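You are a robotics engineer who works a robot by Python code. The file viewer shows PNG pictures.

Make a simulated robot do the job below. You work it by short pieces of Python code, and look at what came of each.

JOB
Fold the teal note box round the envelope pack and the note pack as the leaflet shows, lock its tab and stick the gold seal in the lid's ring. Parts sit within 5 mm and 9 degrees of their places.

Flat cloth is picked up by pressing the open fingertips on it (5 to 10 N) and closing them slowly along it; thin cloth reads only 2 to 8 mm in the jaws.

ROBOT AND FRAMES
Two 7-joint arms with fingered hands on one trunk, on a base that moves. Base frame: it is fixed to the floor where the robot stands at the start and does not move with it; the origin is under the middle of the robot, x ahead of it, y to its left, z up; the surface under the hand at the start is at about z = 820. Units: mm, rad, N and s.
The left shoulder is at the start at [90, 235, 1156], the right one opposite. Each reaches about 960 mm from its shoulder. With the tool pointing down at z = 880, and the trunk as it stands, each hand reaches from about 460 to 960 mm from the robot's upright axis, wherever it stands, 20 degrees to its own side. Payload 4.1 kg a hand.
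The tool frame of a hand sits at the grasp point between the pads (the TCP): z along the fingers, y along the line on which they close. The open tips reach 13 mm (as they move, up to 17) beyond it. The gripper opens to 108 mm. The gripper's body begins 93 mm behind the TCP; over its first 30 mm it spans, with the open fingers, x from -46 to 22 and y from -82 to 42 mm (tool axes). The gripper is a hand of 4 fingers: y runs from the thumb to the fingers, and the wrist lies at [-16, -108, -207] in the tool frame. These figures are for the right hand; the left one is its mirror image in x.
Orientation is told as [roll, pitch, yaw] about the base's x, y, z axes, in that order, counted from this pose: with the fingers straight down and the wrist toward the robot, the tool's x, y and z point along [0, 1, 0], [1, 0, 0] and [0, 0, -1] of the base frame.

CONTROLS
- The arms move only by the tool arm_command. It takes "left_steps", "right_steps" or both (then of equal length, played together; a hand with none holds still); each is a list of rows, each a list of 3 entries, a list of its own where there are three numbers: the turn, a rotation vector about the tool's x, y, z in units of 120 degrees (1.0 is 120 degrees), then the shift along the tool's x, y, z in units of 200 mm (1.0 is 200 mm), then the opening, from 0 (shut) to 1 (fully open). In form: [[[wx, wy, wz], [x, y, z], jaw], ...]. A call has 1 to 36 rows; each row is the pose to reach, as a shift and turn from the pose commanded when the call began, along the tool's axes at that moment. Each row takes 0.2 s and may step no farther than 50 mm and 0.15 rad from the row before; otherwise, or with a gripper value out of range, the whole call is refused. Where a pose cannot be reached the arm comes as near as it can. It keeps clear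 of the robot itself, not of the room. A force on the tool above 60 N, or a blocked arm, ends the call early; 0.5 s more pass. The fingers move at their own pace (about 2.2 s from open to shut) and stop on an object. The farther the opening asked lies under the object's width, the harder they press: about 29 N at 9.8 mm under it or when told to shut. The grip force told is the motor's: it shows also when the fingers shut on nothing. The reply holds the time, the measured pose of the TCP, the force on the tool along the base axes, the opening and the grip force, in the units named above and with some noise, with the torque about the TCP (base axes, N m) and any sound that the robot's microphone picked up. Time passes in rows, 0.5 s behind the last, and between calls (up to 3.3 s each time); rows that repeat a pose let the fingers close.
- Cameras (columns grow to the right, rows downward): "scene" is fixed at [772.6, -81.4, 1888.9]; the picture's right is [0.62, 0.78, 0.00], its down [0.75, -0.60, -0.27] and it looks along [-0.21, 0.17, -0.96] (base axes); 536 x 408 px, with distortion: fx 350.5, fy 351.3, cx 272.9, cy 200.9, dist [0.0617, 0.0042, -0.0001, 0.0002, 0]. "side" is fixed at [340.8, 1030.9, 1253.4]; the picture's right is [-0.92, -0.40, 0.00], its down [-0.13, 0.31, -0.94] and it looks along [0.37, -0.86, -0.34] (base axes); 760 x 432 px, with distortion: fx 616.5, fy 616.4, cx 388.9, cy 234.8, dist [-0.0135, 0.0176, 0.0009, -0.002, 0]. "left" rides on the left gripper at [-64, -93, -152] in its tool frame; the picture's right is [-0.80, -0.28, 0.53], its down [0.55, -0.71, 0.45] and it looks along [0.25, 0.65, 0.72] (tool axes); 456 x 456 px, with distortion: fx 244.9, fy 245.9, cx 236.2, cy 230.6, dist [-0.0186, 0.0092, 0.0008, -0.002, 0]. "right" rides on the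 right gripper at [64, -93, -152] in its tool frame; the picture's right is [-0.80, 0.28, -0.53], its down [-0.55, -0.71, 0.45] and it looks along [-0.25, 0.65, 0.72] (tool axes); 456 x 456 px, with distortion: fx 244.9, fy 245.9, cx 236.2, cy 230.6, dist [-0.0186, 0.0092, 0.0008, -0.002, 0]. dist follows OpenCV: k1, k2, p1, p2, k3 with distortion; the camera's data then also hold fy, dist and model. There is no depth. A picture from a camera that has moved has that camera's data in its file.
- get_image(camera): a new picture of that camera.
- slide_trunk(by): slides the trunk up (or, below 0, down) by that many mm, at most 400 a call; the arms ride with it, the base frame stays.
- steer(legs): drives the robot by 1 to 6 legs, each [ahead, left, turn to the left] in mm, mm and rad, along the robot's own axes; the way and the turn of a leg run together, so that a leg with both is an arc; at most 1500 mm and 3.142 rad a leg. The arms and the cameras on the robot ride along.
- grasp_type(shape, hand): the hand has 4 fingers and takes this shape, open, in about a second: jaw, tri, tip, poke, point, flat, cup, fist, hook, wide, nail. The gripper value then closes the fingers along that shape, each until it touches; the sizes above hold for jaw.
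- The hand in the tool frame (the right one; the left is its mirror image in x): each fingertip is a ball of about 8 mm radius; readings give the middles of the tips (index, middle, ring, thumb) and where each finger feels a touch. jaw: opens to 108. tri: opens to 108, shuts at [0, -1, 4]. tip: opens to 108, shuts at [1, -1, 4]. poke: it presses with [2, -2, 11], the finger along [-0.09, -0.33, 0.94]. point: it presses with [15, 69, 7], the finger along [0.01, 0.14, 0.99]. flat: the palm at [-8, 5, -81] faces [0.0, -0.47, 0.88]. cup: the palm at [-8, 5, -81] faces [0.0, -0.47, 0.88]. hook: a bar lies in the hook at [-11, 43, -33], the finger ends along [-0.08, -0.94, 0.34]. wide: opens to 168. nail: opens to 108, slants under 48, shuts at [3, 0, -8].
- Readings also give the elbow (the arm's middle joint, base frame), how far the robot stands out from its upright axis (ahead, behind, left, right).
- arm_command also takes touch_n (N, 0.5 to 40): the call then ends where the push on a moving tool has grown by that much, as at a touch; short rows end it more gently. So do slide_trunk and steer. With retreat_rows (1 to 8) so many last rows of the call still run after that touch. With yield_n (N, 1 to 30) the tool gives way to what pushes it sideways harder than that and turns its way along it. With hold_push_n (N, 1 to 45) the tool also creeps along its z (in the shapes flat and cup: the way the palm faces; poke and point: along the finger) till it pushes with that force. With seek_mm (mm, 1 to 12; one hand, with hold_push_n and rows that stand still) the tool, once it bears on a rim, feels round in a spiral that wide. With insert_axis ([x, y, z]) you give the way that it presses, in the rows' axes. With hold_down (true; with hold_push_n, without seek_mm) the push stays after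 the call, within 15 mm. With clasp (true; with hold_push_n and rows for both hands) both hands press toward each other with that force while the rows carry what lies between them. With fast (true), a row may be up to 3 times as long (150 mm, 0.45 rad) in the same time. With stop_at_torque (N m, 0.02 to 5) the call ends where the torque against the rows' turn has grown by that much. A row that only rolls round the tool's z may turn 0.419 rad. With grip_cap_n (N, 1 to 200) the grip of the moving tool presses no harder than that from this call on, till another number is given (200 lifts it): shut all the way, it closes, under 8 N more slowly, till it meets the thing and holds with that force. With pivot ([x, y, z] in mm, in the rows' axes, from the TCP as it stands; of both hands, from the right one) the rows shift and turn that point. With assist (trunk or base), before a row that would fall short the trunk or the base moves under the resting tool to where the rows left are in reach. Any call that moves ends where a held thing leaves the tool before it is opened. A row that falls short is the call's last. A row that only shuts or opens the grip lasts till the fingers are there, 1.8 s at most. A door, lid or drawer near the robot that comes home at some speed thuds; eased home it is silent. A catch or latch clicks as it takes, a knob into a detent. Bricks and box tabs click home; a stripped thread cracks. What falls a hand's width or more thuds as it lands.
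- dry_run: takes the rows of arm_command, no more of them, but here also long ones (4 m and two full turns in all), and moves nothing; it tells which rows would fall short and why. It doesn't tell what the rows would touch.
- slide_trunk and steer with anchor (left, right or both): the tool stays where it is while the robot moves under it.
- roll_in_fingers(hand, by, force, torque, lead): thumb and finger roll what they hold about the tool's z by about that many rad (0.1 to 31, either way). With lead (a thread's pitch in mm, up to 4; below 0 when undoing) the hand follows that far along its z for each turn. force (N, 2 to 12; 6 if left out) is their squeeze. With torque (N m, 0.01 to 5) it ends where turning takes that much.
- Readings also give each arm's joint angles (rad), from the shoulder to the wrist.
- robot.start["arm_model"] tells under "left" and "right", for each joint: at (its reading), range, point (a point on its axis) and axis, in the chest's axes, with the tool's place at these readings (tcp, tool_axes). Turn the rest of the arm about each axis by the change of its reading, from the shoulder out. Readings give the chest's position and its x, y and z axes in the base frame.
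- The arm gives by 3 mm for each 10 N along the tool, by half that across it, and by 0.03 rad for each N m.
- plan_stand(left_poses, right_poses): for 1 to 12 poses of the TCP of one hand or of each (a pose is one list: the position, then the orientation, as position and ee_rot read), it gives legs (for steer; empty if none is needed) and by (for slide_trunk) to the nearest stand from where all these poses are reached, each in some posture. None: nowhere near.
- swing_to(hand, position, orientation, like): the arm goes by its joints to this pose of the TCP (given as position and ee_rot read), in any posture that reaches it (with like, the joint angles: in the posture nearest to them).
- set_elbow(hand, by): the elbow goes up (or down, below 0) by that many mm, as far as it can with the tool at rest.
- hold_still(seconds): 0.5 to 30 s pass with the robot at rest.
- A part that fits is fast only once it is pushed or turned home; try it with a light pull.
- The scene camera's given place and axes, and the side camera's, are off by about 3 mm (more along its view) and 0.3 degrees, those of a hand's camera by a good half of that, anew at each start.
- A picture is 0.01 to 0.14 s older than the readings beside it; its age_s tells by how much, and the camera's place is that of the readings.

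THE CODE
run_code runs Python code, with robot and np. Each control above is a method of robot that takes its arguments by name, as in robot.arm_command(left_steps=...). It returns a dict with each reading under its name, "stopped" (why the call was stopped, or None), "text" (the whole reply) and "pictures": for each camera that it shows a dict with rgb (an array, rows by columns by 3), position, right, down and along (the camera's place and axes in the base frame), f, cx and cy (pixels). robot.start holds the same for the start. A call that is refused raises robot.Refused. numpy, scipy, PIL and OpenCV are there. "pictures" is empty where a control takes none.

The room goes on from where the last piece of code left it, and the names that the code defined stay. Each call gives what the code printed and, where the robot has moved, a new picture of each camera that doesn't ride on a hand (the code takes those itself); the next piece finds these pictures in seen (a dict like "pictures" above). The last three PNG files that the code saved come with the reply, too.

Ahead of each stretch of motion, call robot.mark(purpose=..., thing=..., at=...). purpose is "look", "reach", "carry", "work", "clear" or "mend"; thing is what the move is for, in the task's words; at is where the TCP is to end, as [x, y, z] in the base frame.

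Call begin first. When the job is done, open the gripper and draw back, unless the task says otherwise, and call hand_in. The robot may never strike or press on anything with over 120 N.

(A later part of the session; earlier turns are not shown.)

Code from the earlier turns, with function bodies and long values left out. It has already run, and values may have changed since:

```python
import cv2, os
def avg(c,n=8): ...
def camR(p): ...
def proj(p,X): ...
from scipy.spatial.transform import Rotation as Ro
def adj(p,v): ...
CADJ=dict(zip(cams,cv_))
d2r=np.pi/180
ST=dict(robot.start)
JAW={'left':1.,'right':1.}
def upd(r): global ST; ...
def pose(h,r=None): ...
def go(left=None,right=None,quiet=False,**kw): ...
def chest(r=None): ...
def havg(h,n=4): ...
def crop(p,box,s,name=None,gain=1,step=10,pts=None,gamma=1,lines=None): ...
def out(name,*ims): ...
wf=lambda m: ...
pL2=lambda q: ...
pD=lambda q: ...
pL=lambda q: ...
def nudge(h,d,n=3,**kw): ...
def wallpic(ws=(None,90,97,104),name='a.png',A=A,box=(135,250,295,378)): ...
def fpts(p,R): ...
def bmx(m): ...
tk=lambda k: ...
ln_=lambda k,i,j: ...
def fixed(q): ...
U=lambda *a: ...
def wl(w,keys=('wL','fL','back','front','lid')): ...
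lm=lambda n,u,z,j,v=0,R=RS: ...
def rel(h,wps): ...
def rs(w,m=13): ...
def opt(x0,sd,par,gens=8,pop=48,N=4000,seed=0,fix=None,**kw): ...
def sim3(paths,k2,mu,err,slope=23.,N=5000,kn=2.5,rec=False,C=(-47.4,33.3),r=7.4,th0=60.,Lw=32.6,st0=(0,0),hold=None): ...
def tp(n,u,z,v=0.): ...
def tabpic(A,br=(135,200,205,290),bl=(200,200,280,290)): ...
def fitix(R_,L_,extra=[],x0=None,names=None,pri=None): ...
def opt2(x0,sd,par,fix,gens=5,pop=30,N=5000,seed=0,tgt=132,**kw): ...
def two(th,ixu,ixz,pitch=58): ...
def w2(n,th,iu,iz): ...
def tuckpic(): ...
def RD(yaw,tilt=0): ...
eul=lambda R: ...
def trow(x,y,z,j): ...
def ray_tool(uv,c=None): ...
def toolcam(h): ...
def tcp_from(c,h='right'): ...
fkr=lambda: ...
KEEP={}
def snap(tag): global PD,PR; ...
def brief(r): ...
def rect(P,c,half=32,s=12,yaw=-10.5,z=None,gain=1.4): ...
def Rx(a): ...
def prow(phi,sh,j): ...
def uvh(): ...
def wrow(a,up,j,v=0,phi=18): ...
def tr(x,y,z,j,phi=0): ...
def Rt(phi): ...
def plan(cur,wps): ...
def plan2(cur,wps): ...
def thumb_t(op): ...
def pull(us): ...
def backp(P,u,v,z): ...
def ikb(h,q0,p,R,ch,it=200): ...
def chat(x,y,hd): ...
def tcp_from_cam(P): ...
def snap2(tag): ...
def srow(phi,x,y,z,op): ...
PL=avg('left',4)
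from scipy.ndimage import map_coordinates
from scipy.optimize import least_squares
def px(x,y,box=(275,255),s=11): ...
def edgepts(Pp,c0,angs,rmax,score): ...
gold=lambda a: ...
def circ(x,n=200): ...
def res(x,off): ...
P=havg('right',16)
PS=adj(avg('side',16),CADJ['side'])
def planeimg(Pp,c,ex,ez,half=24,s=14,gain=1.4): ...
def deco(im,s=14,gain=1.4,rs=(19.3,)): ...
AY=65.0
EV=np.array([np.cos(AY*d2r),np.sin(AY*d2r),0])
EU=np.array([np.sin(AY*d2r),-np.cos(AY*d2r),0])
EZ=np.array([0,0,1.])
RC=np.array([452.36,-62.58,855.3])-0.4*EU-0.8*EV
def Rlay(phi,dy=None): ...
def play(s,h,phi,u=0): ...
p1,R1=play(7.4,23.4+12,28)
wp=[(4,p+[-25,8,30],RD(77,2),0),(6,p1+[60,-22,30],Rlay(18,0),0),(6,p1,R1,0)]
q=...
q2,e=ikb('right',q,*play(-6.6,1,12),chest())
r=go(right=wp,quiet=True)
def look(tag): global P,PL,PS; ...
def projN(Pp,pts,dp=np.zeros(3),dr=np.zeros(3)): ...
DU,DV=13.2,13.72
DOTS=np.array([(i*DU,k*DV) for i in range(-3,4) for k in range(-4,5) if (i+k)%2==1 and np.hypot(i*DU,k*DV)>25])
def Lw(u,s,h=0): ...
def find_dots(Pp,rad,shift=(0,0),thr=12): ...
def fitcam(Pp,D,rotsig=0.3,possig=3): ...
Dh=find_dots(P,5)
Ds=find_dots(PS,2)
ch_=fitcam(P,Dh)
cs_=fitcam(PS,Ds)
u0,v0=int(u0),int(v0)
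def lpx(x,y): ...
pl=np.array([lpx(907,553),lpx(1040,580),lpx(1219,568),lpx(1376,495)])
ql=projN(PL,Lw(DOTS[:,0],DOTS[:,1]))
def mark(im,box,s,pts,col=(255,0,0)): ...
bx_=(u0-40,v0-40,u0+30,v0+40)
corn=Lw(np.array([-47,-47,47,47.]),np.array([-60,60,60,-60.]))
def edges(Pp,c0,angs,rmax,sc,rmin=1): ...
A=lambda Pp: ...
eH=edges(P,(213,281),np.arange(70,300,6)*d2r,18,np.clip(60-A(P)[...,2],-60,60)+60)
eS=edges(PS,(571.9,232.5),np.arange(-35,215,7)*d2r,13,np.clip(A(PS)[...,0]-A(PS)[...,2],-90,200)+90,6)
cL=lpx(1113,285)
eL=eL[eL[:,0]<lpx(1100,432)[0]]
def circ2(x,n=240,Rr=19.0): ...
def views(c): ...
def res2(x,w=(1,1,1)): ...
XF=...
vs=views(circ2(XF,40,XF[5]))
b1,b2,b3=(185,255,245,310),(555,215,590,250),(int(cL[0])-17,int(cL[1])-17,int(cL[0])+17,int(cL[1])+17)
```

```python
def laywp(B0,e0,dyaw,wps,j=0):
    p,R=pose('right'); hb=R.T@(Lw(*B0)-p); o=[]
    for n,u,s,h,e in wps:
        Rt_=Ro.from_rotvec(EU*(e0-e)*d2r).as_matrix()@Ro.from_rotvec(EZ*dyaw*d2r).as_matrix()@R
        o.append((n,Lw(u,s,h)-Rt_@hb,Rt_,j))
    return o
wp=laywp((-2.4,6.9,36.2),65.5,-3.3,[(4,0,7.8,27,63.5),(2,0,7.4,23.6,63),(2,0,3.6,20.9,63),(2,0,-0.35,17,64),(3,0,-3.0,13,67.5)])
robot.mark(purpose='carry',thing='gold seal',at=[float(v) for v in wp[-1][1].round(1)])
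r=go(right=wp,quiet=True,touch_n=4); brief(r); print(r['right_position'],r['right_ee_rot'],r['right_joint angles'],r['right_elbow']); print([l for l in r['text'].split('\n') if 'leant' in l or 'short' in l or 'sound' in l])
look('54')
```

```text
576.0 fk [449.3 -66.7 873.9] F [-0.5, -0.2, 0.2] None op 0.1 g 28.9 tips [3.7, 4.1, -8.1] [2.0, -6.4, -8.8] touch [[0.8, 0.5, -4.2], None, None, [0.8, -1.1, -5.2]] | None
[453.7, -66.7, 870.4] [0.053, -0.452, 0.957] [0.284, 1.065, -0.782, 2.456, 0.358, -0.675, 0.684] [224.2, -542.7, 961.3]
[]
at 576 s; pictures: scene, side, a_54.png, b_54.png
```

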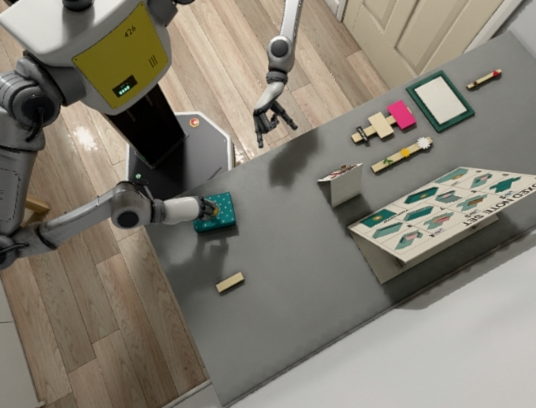

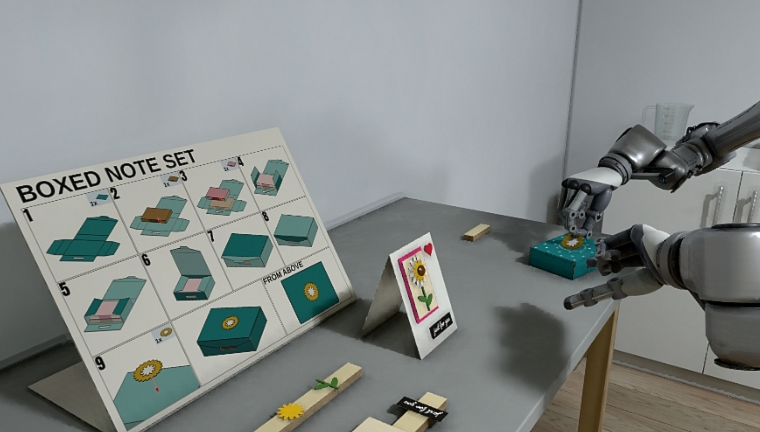

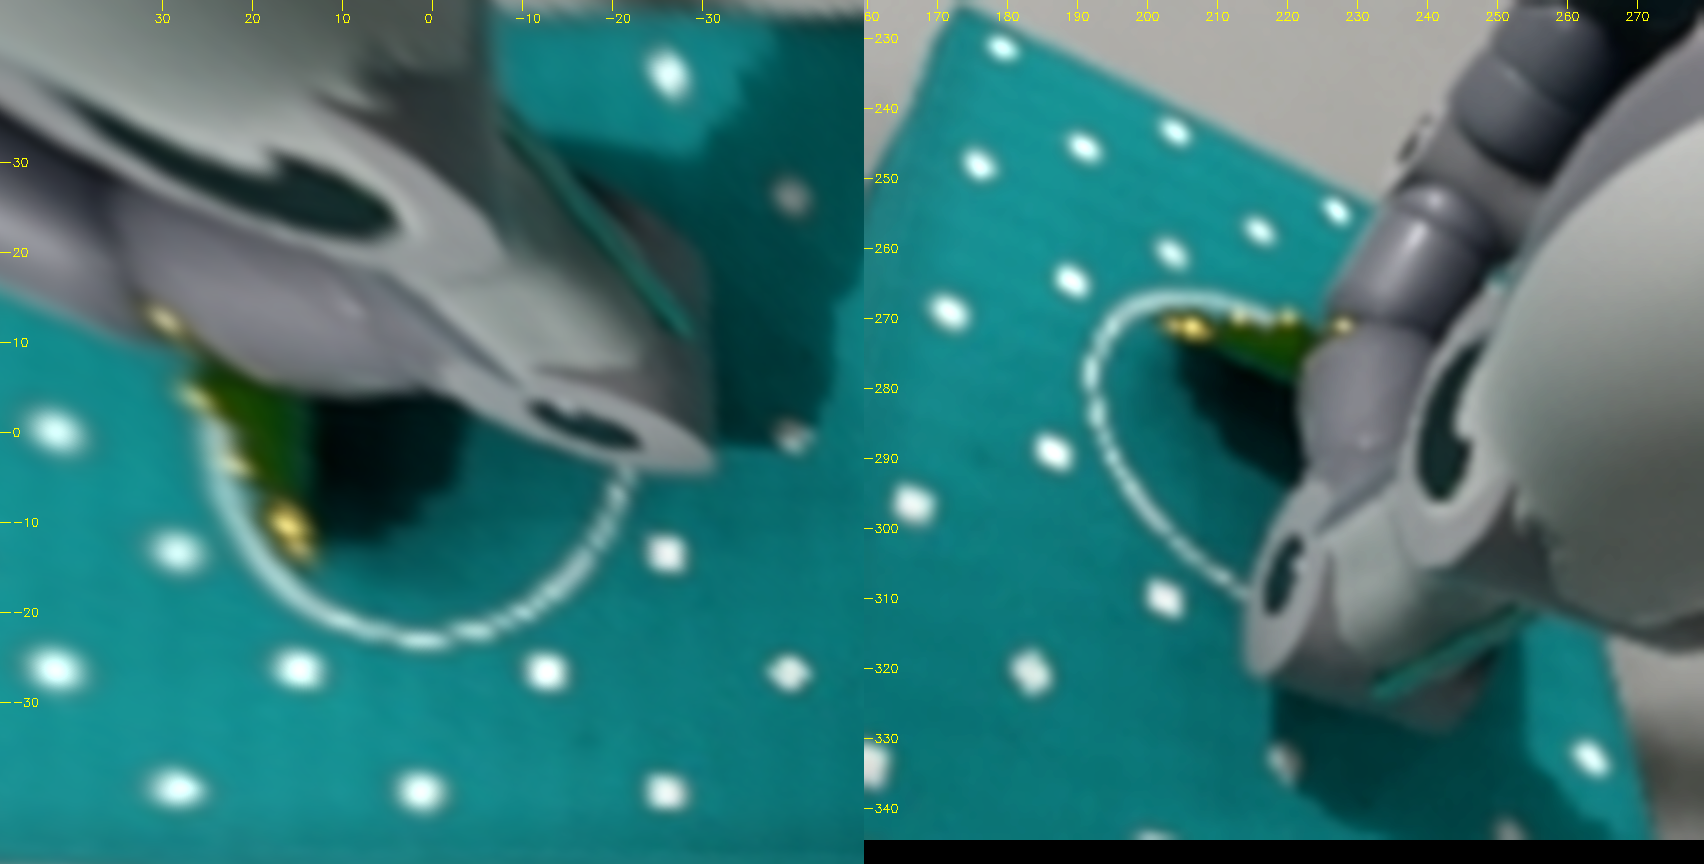

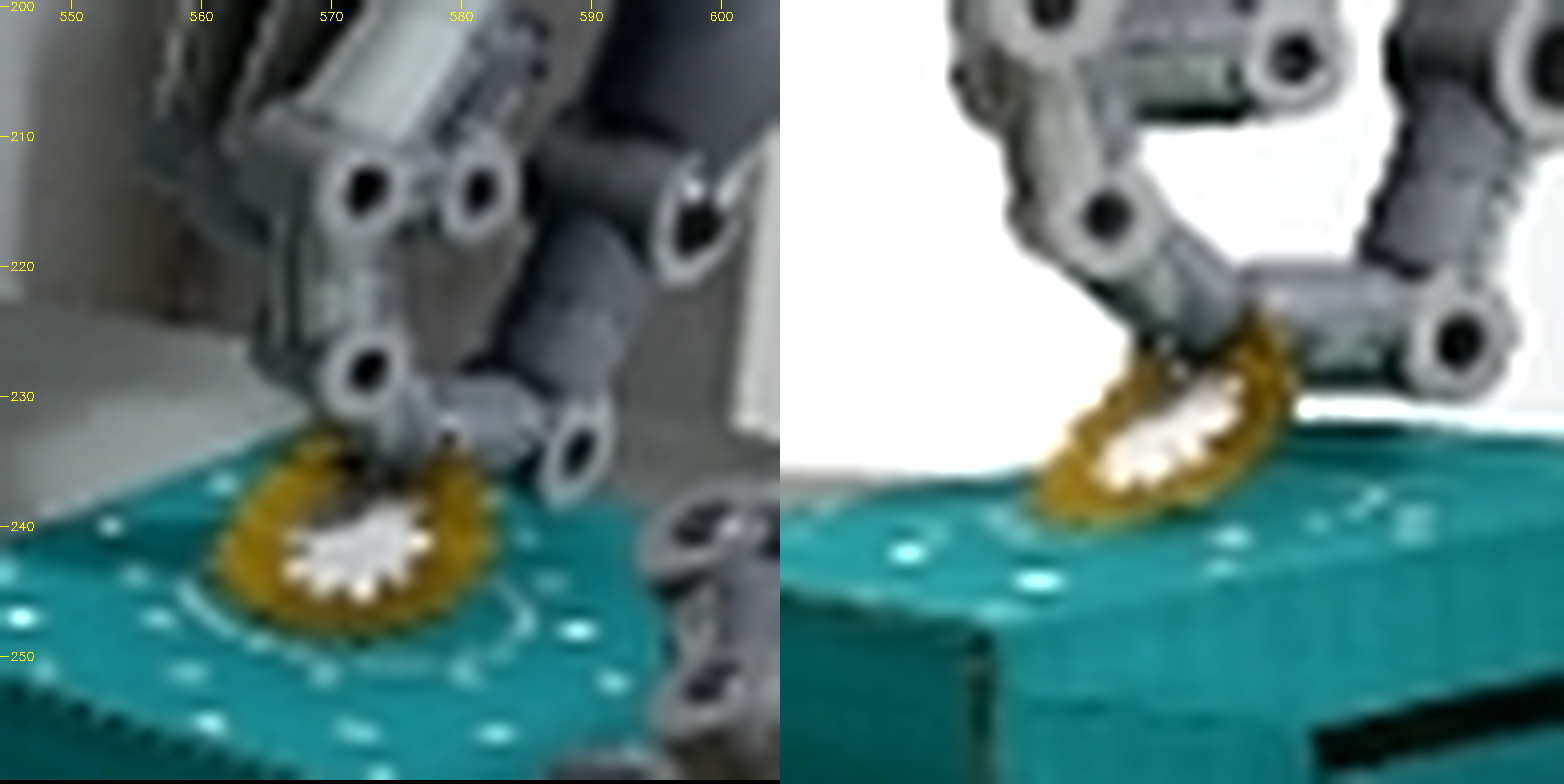

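```python
def bent(x,Rr=18.7,n=240,t=None):
    u,s,h,yw,a,b,e=x; t=np.linspace(0,2*np.pi,n) if t is None else t
    X=Rr*np.sin(t); Y=Rr*np.cos(t)+6.6   # distance from hinge B toward the tip
    d=lambda q:np.array([np.cos(q*d2r),-np.sin(q*d2r)])
    sh=np.where((Y<0)[:,None],np.outer(Y,d(e)),np.where((Y<13.2)[:,None],np.outer(Y,d(a)),13.2*d(a)+np.outer(Y-13.2,d(b))))
    c,s_=np.cos(yw*d2r),np.sin(yw*d2r)
    return Lw(u+c*X-s_*sh[:,0],s+s_*X+c*sh[:,0],h+sh[:,1])
Dh=find_dots(P,5); ch_=fitcam(P,Dh); print(len(Dh),ch_[0].round(1),ch_[2])
eS=edges(PS,(572,241.5),np.r_[np.arange(-25,215,7)]*d2r,13,np.clip(A(PS)[...,0]-A(PS)[...,2],-90,200)+90,5)
cL=lpx(1165,440); aL=A(PL); eL=edges(PL,cL,np.arange(-100,150,7)*d2r,13,np.clip(aL[...,0]-aL[...,2],-100,100)+100,2)
def res3(x):
    vs=views(bent(x,n=600)); return np.r_[np.concatenate([np.linalg.norm(e[:,None]-q[None],axis=2).min(1) for e,q in zip((eS,eL),vs[1:])]),(x[6]-67.5)/5,x[3]/3,(x[2]-13.2*np.sin(x[4]*d2r)-13.2*np.sin(x[5]*d2r)-0.4)/0.5]
f=least_squares(lambda y:res3(y-100),np.array([0,-3,13,0,37,21,67.5])+100,loss='soft_l1',f_scale=0.3,diff_step=1e-3); x=f.x-100; print(x.round(1),np.abs(f.fun).mean().round(2)); tip=bent(x,19.85,3)[0]-RC; print('tip',np.round([tip@EU,tip@EV,tip[2]],1)); XB=x
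vs=views(bent(x,n=48)); b1,b2,b3=(185,255,245,310),(555,222,590,257),(int(cL[0])-17,int(cL[1])-17,int(cL[0])+17,int(cL[1])+17)
out('r.png',*[mark(mark(crop(Pp,b,s,None,1.3,0),b,s,v),b,s,e,(0,0,255)) for Pp,b,s,v,e in zip((P,PS,PL),(b1,b2,b3),(10,15,15),vs,([],eS,eL))])
```

```text
16 [ 0.6 -3.  -0.5] 0.11924833087689546
[-0.  -2.9 13.6  3.4 42.1 22.7 67.2] 0.19
tip [-1.3 19.1 -0.3]
at 576 s; pictures: r.png
```

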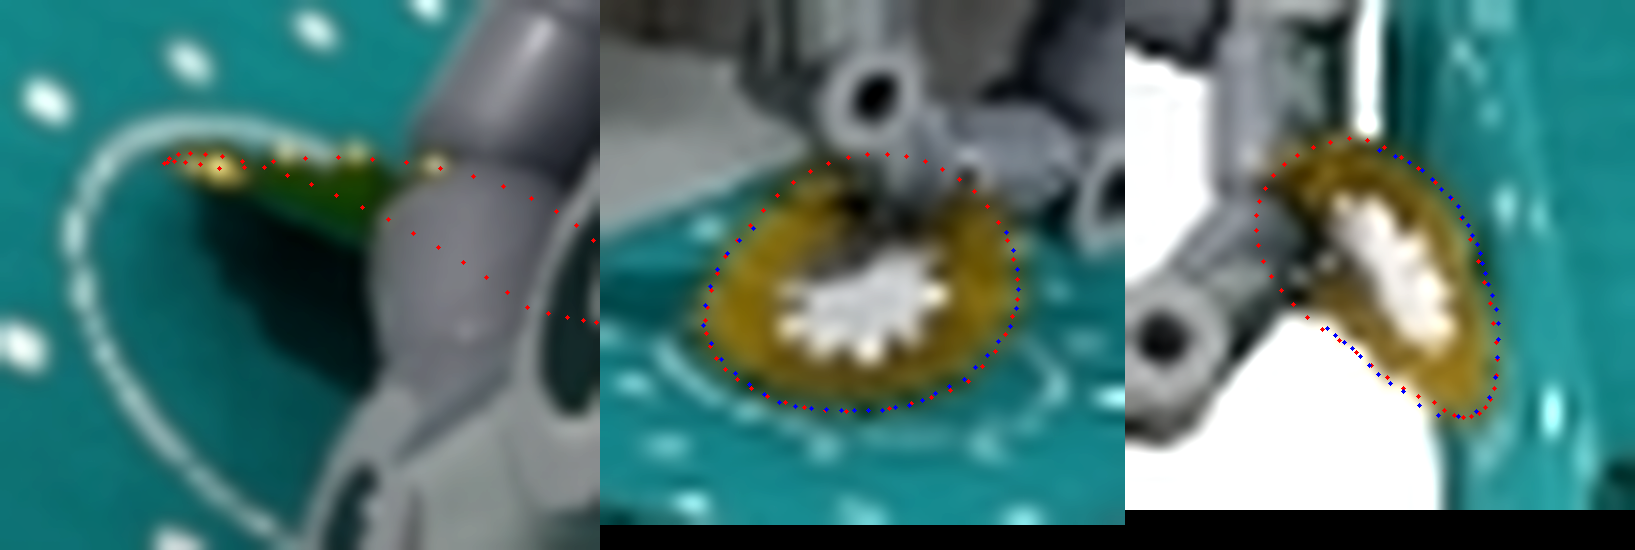

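```python
def bentimg(Pp,x,cam,half=22,s=14,shift=(0,0)):
    u,s0,h,yw,a,b,e=x; n=int(2*half*s); g=(np.arange(n)+.5)/s-half; X,Y=np.meshgrid(-g,g); X=X.ravel(); Y=Y.ravel()+6.6
    d=lambda q:np.array([np.cos(q*d2r),-np.sin(q*d2r)])
    sh=np.where((Y<0)[:,None],np.outer(Y,d(e)),np.where((Y<13.2)[:,None],np.outer(Y,d(a)),13.2*d(a)+np.outer(Y-13.2,d(b))))
    c,s_=np.cos(yw*d2r),np.sin(yw*d2r)
    uv=(projN(Pp,Lw(u+c*X-s_*sh[:,0],s0+s_*X+c*sh[:,0],h+sh[:,1]),*cam)+shift).reshape(n,n,2).astype(np.float32)
    return cv2.remap(Pp['rgb'].astype(np.float32),uv[...,0],uv[...,1],cv2.INTER_LANCZOS4)
x0=XB.copy(); x0[3]=0; x0[0]=-0.8
im=bentimg(PS,x0,cs_[:2]); a=deco(im); n=im.shape[0]/2
for k in range(10): cv2.circle(a,(int(n+10.5*14*np.sin(k*36*d2r)),int(n+10.5*14*np.cos(k*36*d2r))),3,(255,0,0),-1)
im2=bentimg(PL,x0,(),shift=(0.15,-0.9)); b=deco(im2,gain=1.1)
for k in range(10): cv2.circle(b,(int(n+10.5*14*np.sin(k*36*d2r)),int(n+10.5*14*np.cos(k*36*d2r))),3,(255,0,0),-1)
out('r.png',a,b)
```

```text
at 576 s; pictures: r.png
```

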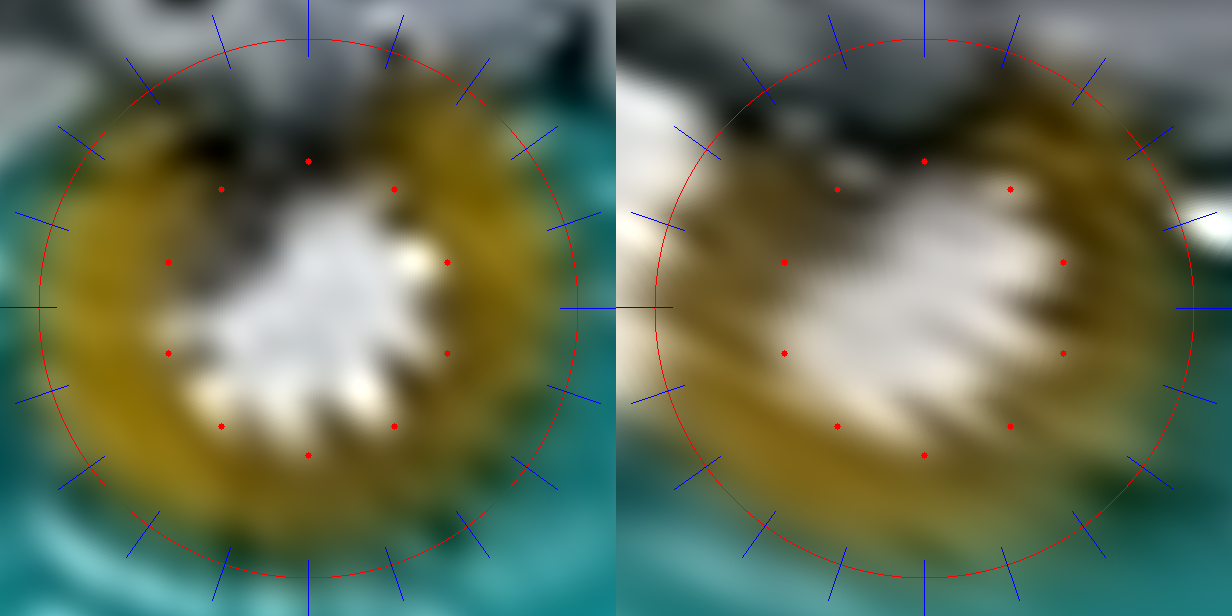

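```python
wp=laywp((-0.4,-2.9,13.4),67.3,-0.5,[(2,-0.1,-4.1,10,70.5),(2,0,-5.2,6,76),(2,0,-6.1,2.5,80),(3,0,-6.4,0.2,82)])
robot.mark(purpose='carry',thing='gold seal',at=[float(v) for v in wp[-1][1].round(1)])
r=go(right=wp,quiet=True,touch_n=3); brief(r); print(r['right_position'],r['right_ee_rot'],r['right_joint angles'],r['right_elbow']); print([l for l in r['text'].split('\n') if 'leant' in l or 'short' in l or 'sound' in l])
look('55')
```

```text
578.4 fk [448.7 -69.4 861.9] F [0.2, -0.3, 0.6] None op 0.1 g 29.1 tips [3.0, 4.7, -7.8] [2.0, -6.4, -8.8] touch [[0.9, 1.0, -5.9], None, None, [1.0, -0.4, -5.6]] | stopped in row 9 (right hand): the force on the tool changed by as much as was asked; the commanded pose now lies on the row's line, as far along as the tool got
[451.9, -68.4, 859.1] [0.003, -0.209, 0.965] [0.501, 1.077, -0.901, 2.48, 0.525, -0.962, 0.703] [279.2, -524.8, 990.7]
[]
at 578 s; pictures: scene, side, a_55.png, b_55.png
```

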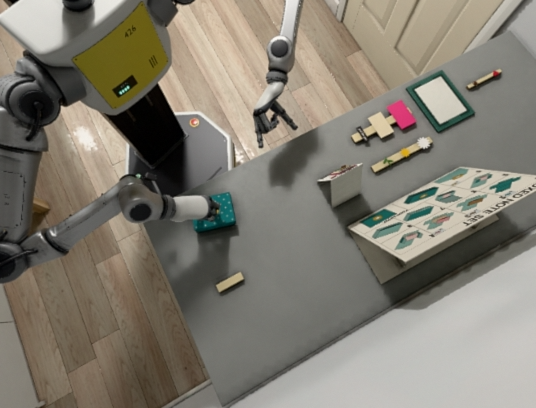

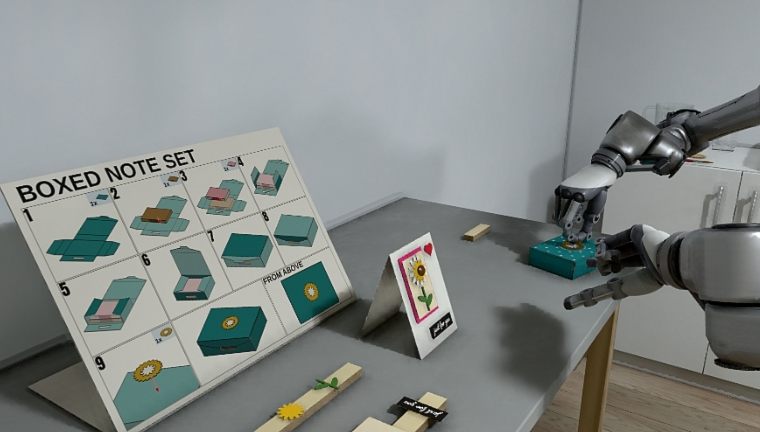

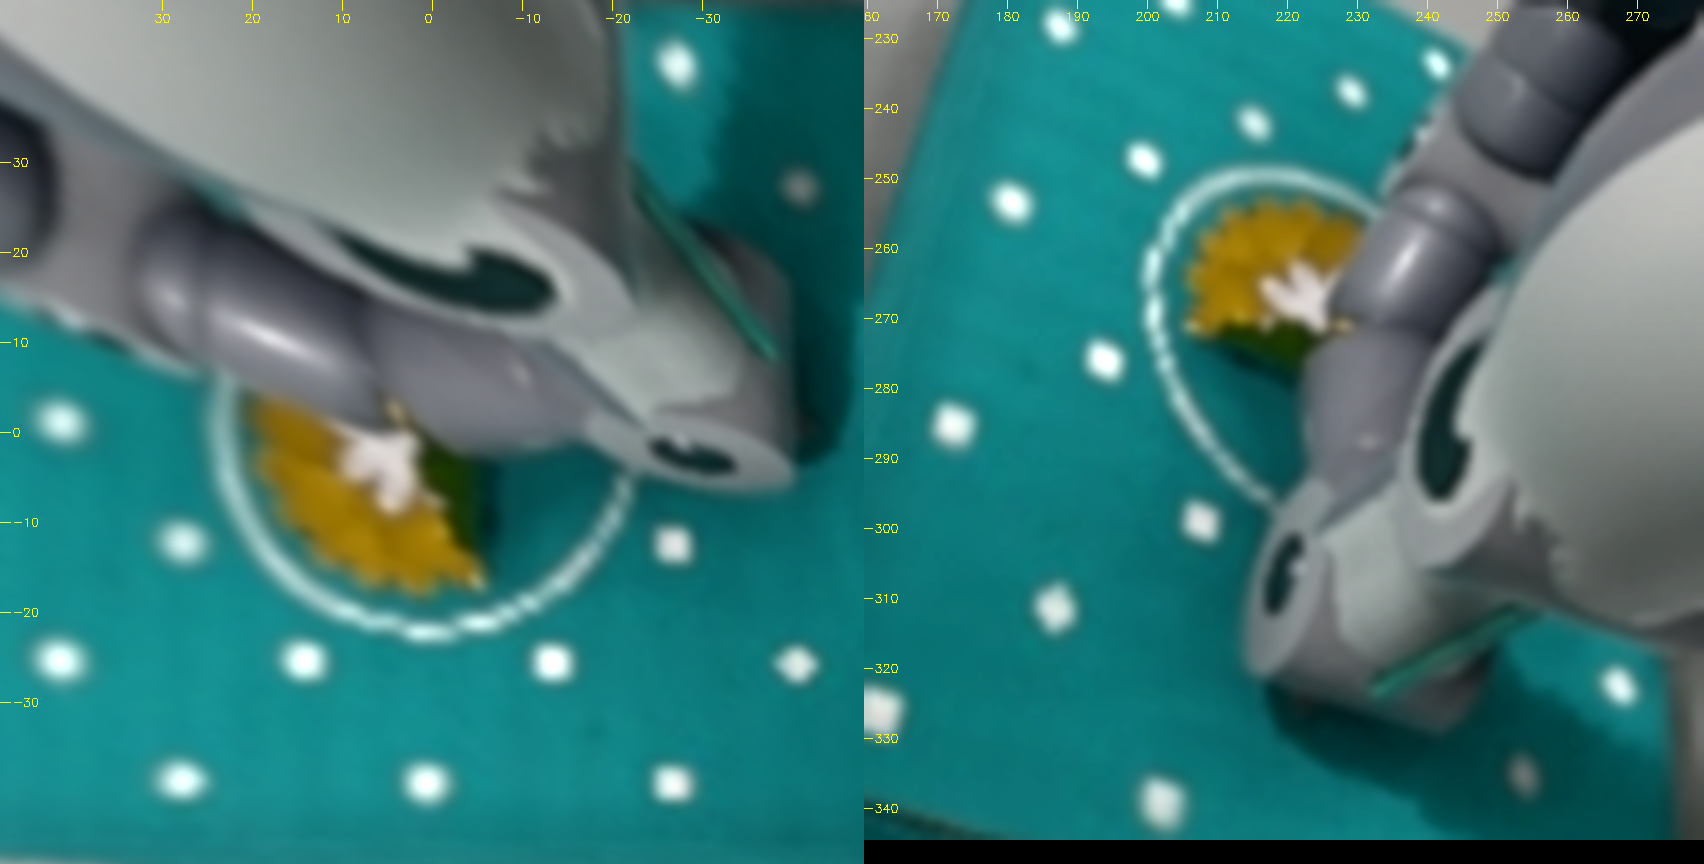

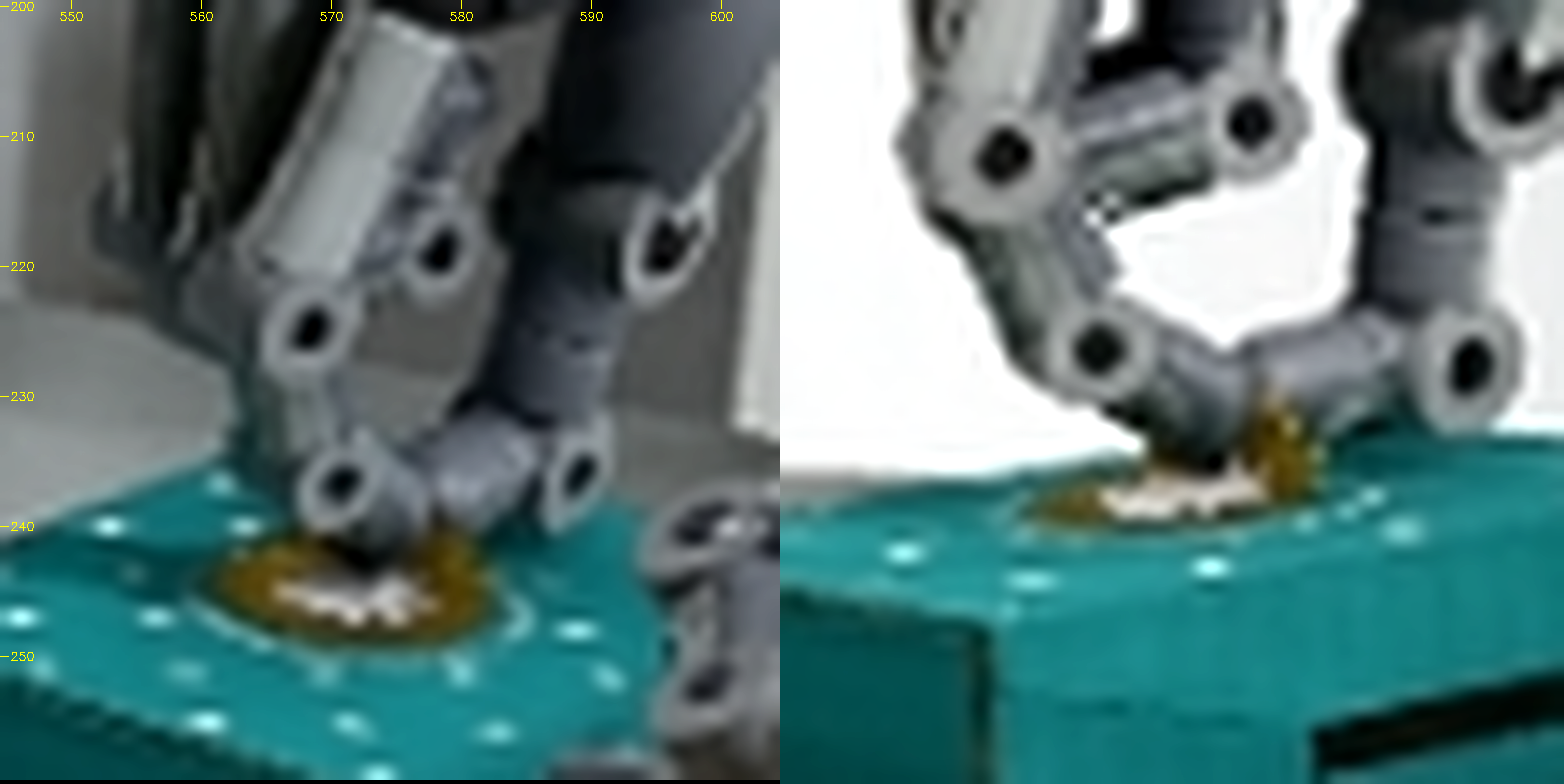

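```python
p,R=pose('right')
robot.mark(purpose='work',thing='gold seal',at=[float(v) for v in p.round(1)])
r=upd(robot.arm_command(right_steps=[srow(0,0,0,0,0)]*6,hold_push_n=4)); brief(r)
p,R=pose('right'); print(p,ST['right_ee_rot'])
Rn=RD(AY-3,1.0)
tg=Lw(0,-4.0,0); tg[2]=p[2]+5.5
wp=[(2,p+[0,0,2.0],Ro.from_rotvec(-EU*3*d2r).as_matrix()@R,10/108),(3,(p+tg)/2+[0,0,2],RD(AY-7,4),30/108),(3,tg,Rn,40/108)]
robot.mark(purpose='clear',thing='gold seal',at=[float(v) for v in tg.round(1)])
r=go(right=wp,quiet=True); brief(r); print(r['right_position'],r['right_ee_rot'],r['right_joint angles'],r['right_elbow']); print([l for l in r['text'].split('\n') if 'leant' in l or 'short' in l or 'sound' in l])
look('56')
```

```text
580.0 fk [448.  -68.6 860.2] F [-0.2, 0.2, 3.6] [0.41, -0.17, 3.09] op 0.1 g 29.1 tips [3.0, 4.7, -7.8] [1.3, -7.5, -9.7] touch [[0.8, -0.4, -4.3], None, None, [-0.4, -1.3, -4.8]] | None
[452.6 -69.7 857.7] [0.003, -0.21, 0.965]
582.6 fk [445.6 -65.7 864. ] F [1.0, 0.2, -0.7] None op 43.0 g 0.2 tips [0.9, 26.6, -7.2] [-1.5, -34.8, -8.7] touch [None, None, None, [-1.2, -27.9, -10.5]] | None
[449.1, -67.0, 861.5] [0.002, -0.013, 1.078] [0.716, 1.079, -0.976, 2.452, 0.824, -1.086, 0.599] [328.6, -503.9, 1031.8]
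[]
at 583 s; pictures: scene, side, a_56.png, b_56.png
```

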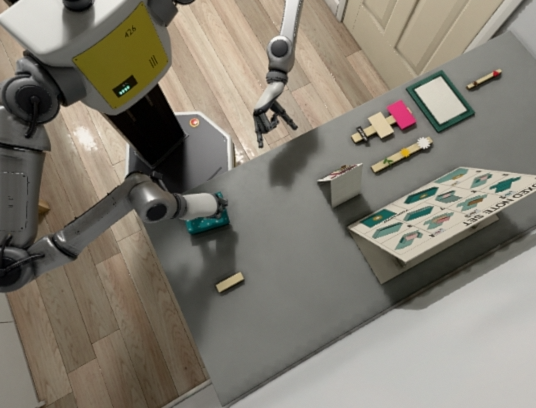

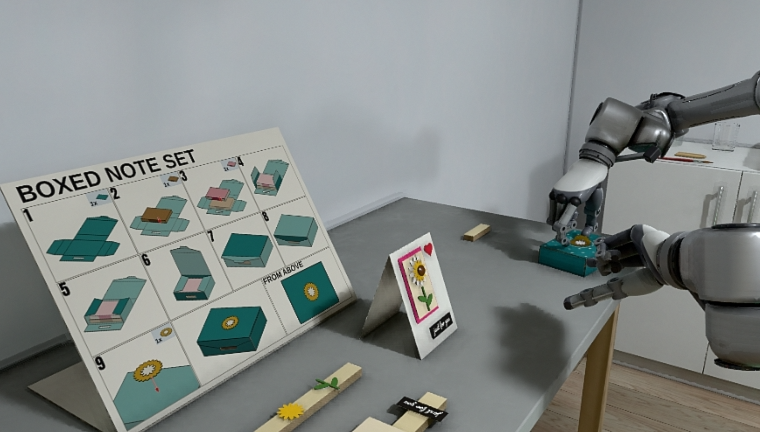

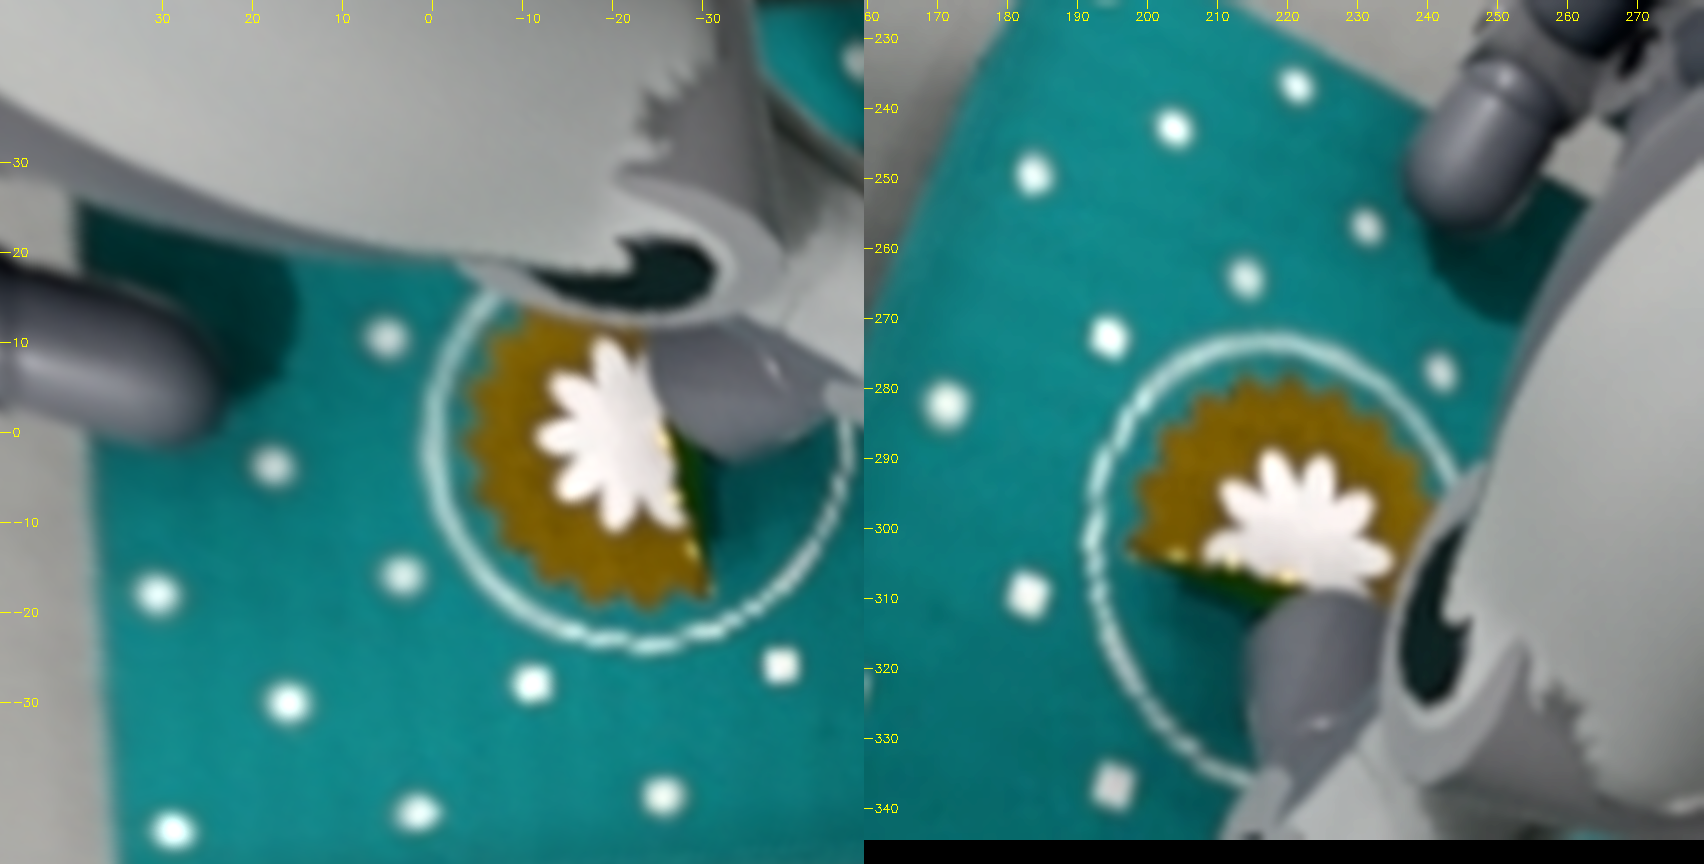

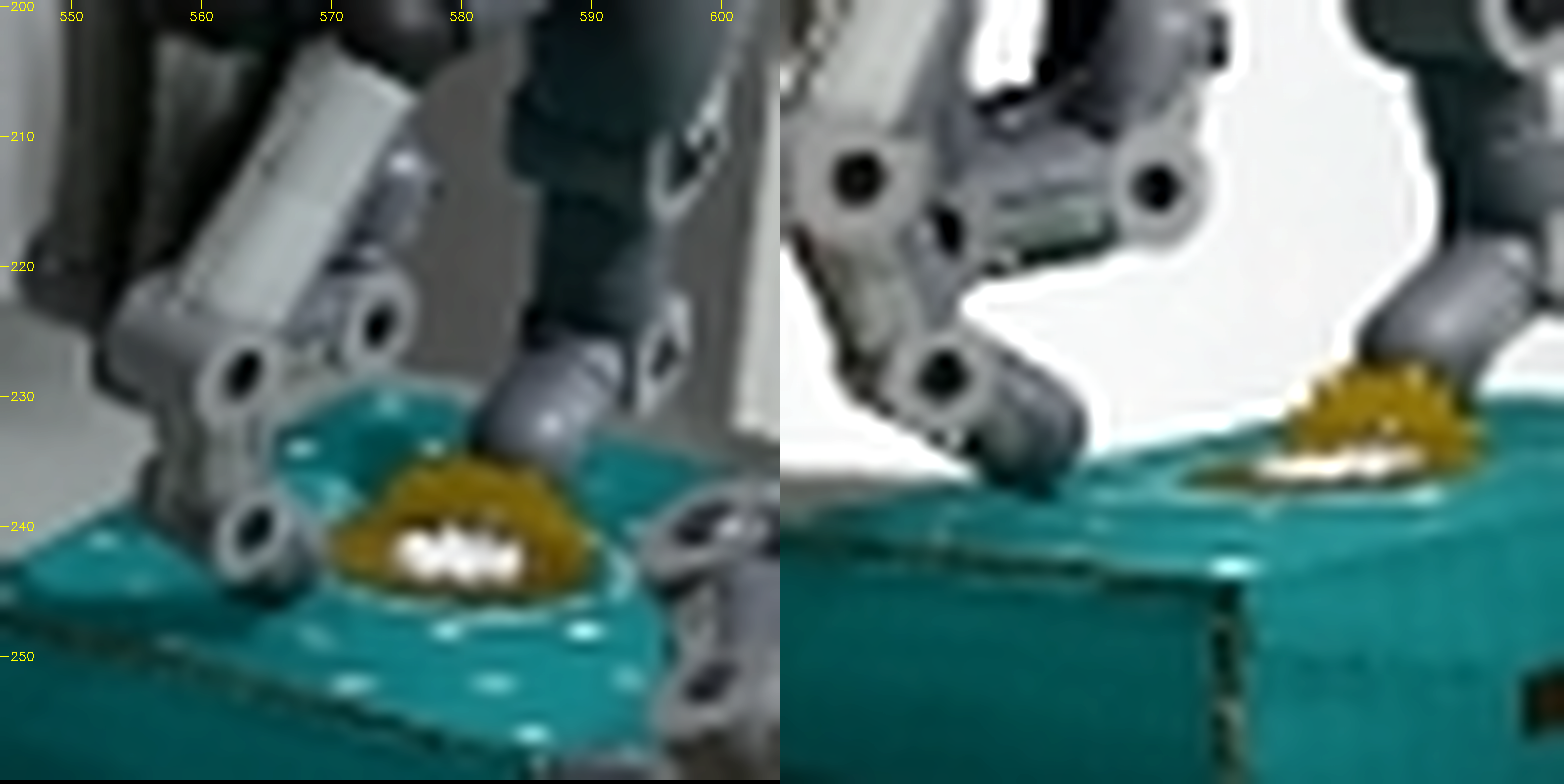

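```python
print(ST['text'][ST['text'].find('right_position'):ST['text'].find('right_joint')])
RC0,EU0,EV0=RC.copy(),EU.copy(),EV.copy()
def setlid(c,ay):
    global RC,AY,EU,EV
    RC=np.array(c,float); AY=ay; EV=np.array([np.cos(AY*d2r),np.sin(AY*d2r),0]); EU=np.array([np.sin(AY*d2r),-np.cos(AY*d2r),0])
setlid(RC0-1.0*EU0-23*EV0,68.9)
Dh=find_dots(P,6); print(len(Dh))
def f6(x): 
    M=Ro.from_rotvec(EU*x[3]*d2r+EV*x[4]*d2r+EZ*x[5]*d2r).as_matrix(); q=(Lw(Dh[:,0],Dh[:,1])-RC)@M.T+RC+x[0]*EU+x[1]*EV+x[2]*EZ
    return (projN(P,q)-Dh[:,2:]).ravel()
s=least_squares(f6,np.zeros(6),loss='soft_l1',f_scale=0.3); print('now',s.x.round(1),np.abs(s.fun).mean().round(2))
Pk=P; c_now,a_now=RC.copy(),AY
setlid(RC0,65.0); P=KEEP['55'][0]; Dh=find_dots(P,6); s0=least_squares(f6,np.zeros(6),loss='soft_l1',f_scale=0.3); print('before',len(Dh),s0.x.round(1),np.abs(s0.fun).mean().round(2))
P=Pk; setlid(c_now,a_now)
print(RC)
u,v=proj(PL,RC); u,v=int(u),int(v)
out('r.png',crop(PS,(525,215,625,290),9,None,1.4,10),np.rot90(crop(PL,(u-25,v-50,u+45,v+45),9,None,1.3,0),-1))
```

```text
right_position: [449.1, -67.0, 861.5]
right_ee_rot: [0.002, -0.013, 1.078]
right_ft_force: [1.0, 0.2, -0.7]
right_torque: [0.01, 0.02, -0.02]
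right_opening: 43.0
right_grip_force: 0.2
right_shape: nail
right_fingertips: [[0.9, 26.6, -7.2], [-10.4, -3.8, -52.8], [-26.7, -7.0, -60.0], [-1.5, -34.8, -8.7]]
right_touch: [-, -, -, [-1.2, -27.9, -10.5]]

15
now [ 0.2 -0.2  0.3 -0.7  0.   0.2] 0.1
before 15 [ 0.6 -0.   0.4 -0.5 -0.3 -0.6] 0.11
[441.03 -83.56 855.3 ]
at 583 s; pictures: r.png
```

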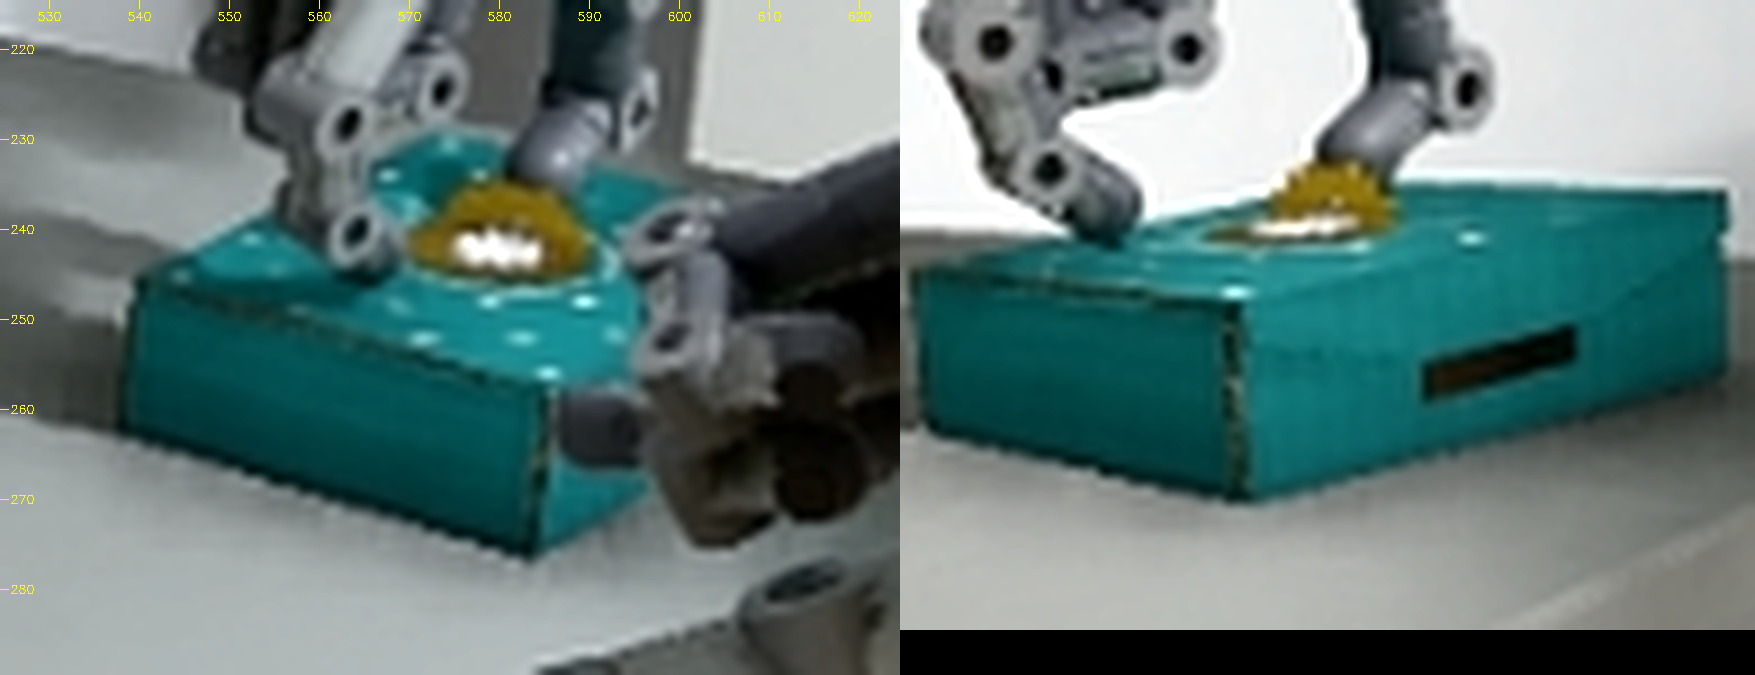

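```python
robot.mark(purpose='mend',thing='gold seal',at=[441,-82,857])
rows=[srow(0,0,-1.5,1,38),srow(-0.7,0,-4.5,1.3,33),srow(-1.5,0,-7.5,1.5,28),srow(-2.3,0,-10.5,1.5,23),srow(-3,0,-13.3,1.5,18),srow(-4,0,-15.5,1.5,14),srow(-4.5,0,-16,1.8,14),srow(-5,0,-16,3,14),srow(-5,0,-16,4.5,14),srow(-5,0,-16,6,14),srow(-5,0,-16,7.5,14),srow(-5,0,-16,9,14)]
r=upd(robot.arm_command(right_steps=rows,touch_n=5)); JAW['right']=14/108; brief(r); print(r['right_position'],r['right_ee_rot'],r['right_joint angles'],r['right_elbow']); print([l for l in r['text'].split('\n') if 'leant' in l or 'short' in l or 'sound' in l])
def look(tag):
    global P,PS,PL
    P=havg('right',10); PS=adj(avg('side',10),CADJ['side']); PL=havg('left',6); KEEP[tag]=(P,PS,fkr(),ST['right_fingertips'],PL)
    out('a_%s.png'%tag,rect(P,RC,half=48,s=9,yaw=AY-90),crop(P,(160,225,280,345),7,None,1.4,10))
    u,v=proj(PL,RC+[0,0,5]); u,v=int(u),int(v); a,b=proj(PS,RC); a,b=int(a),int(b)
    out('b_%s.png'%tag,crop(PS,(a-30,b-35,a+30,b+25),13,None,1.3,10),np.rot90(crop(PL,(u-28,v-28,u+28,v+28),14,None,1.3,0),-1))
look('57')
```

```text
585.4 fk [438.4 -80.2 861. ] F [0.3, 0.8, -0.9] None op 10.0 g 7.2 tips [4.2, 8.4, -9.6] [1.8, -10.0, -11.7] touch [None, None, None, [3.4, -1.6, -11.0]] | stopped in row 11 (right hand): the force on the tool changed by as much as was asked; the commanded pose now lies on the row's line, as far along as the tool got
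[442.0, -80.5, 858.5] [0.005, 0.076, 1.085] [0.759, 1.098, -0.995, 2.459, 0.906, -1.147, 0.59] [336.0, -504.1, 1042.4]
[]
at 586 s; pictures: scene, side, a_57.png, b_57.png
```

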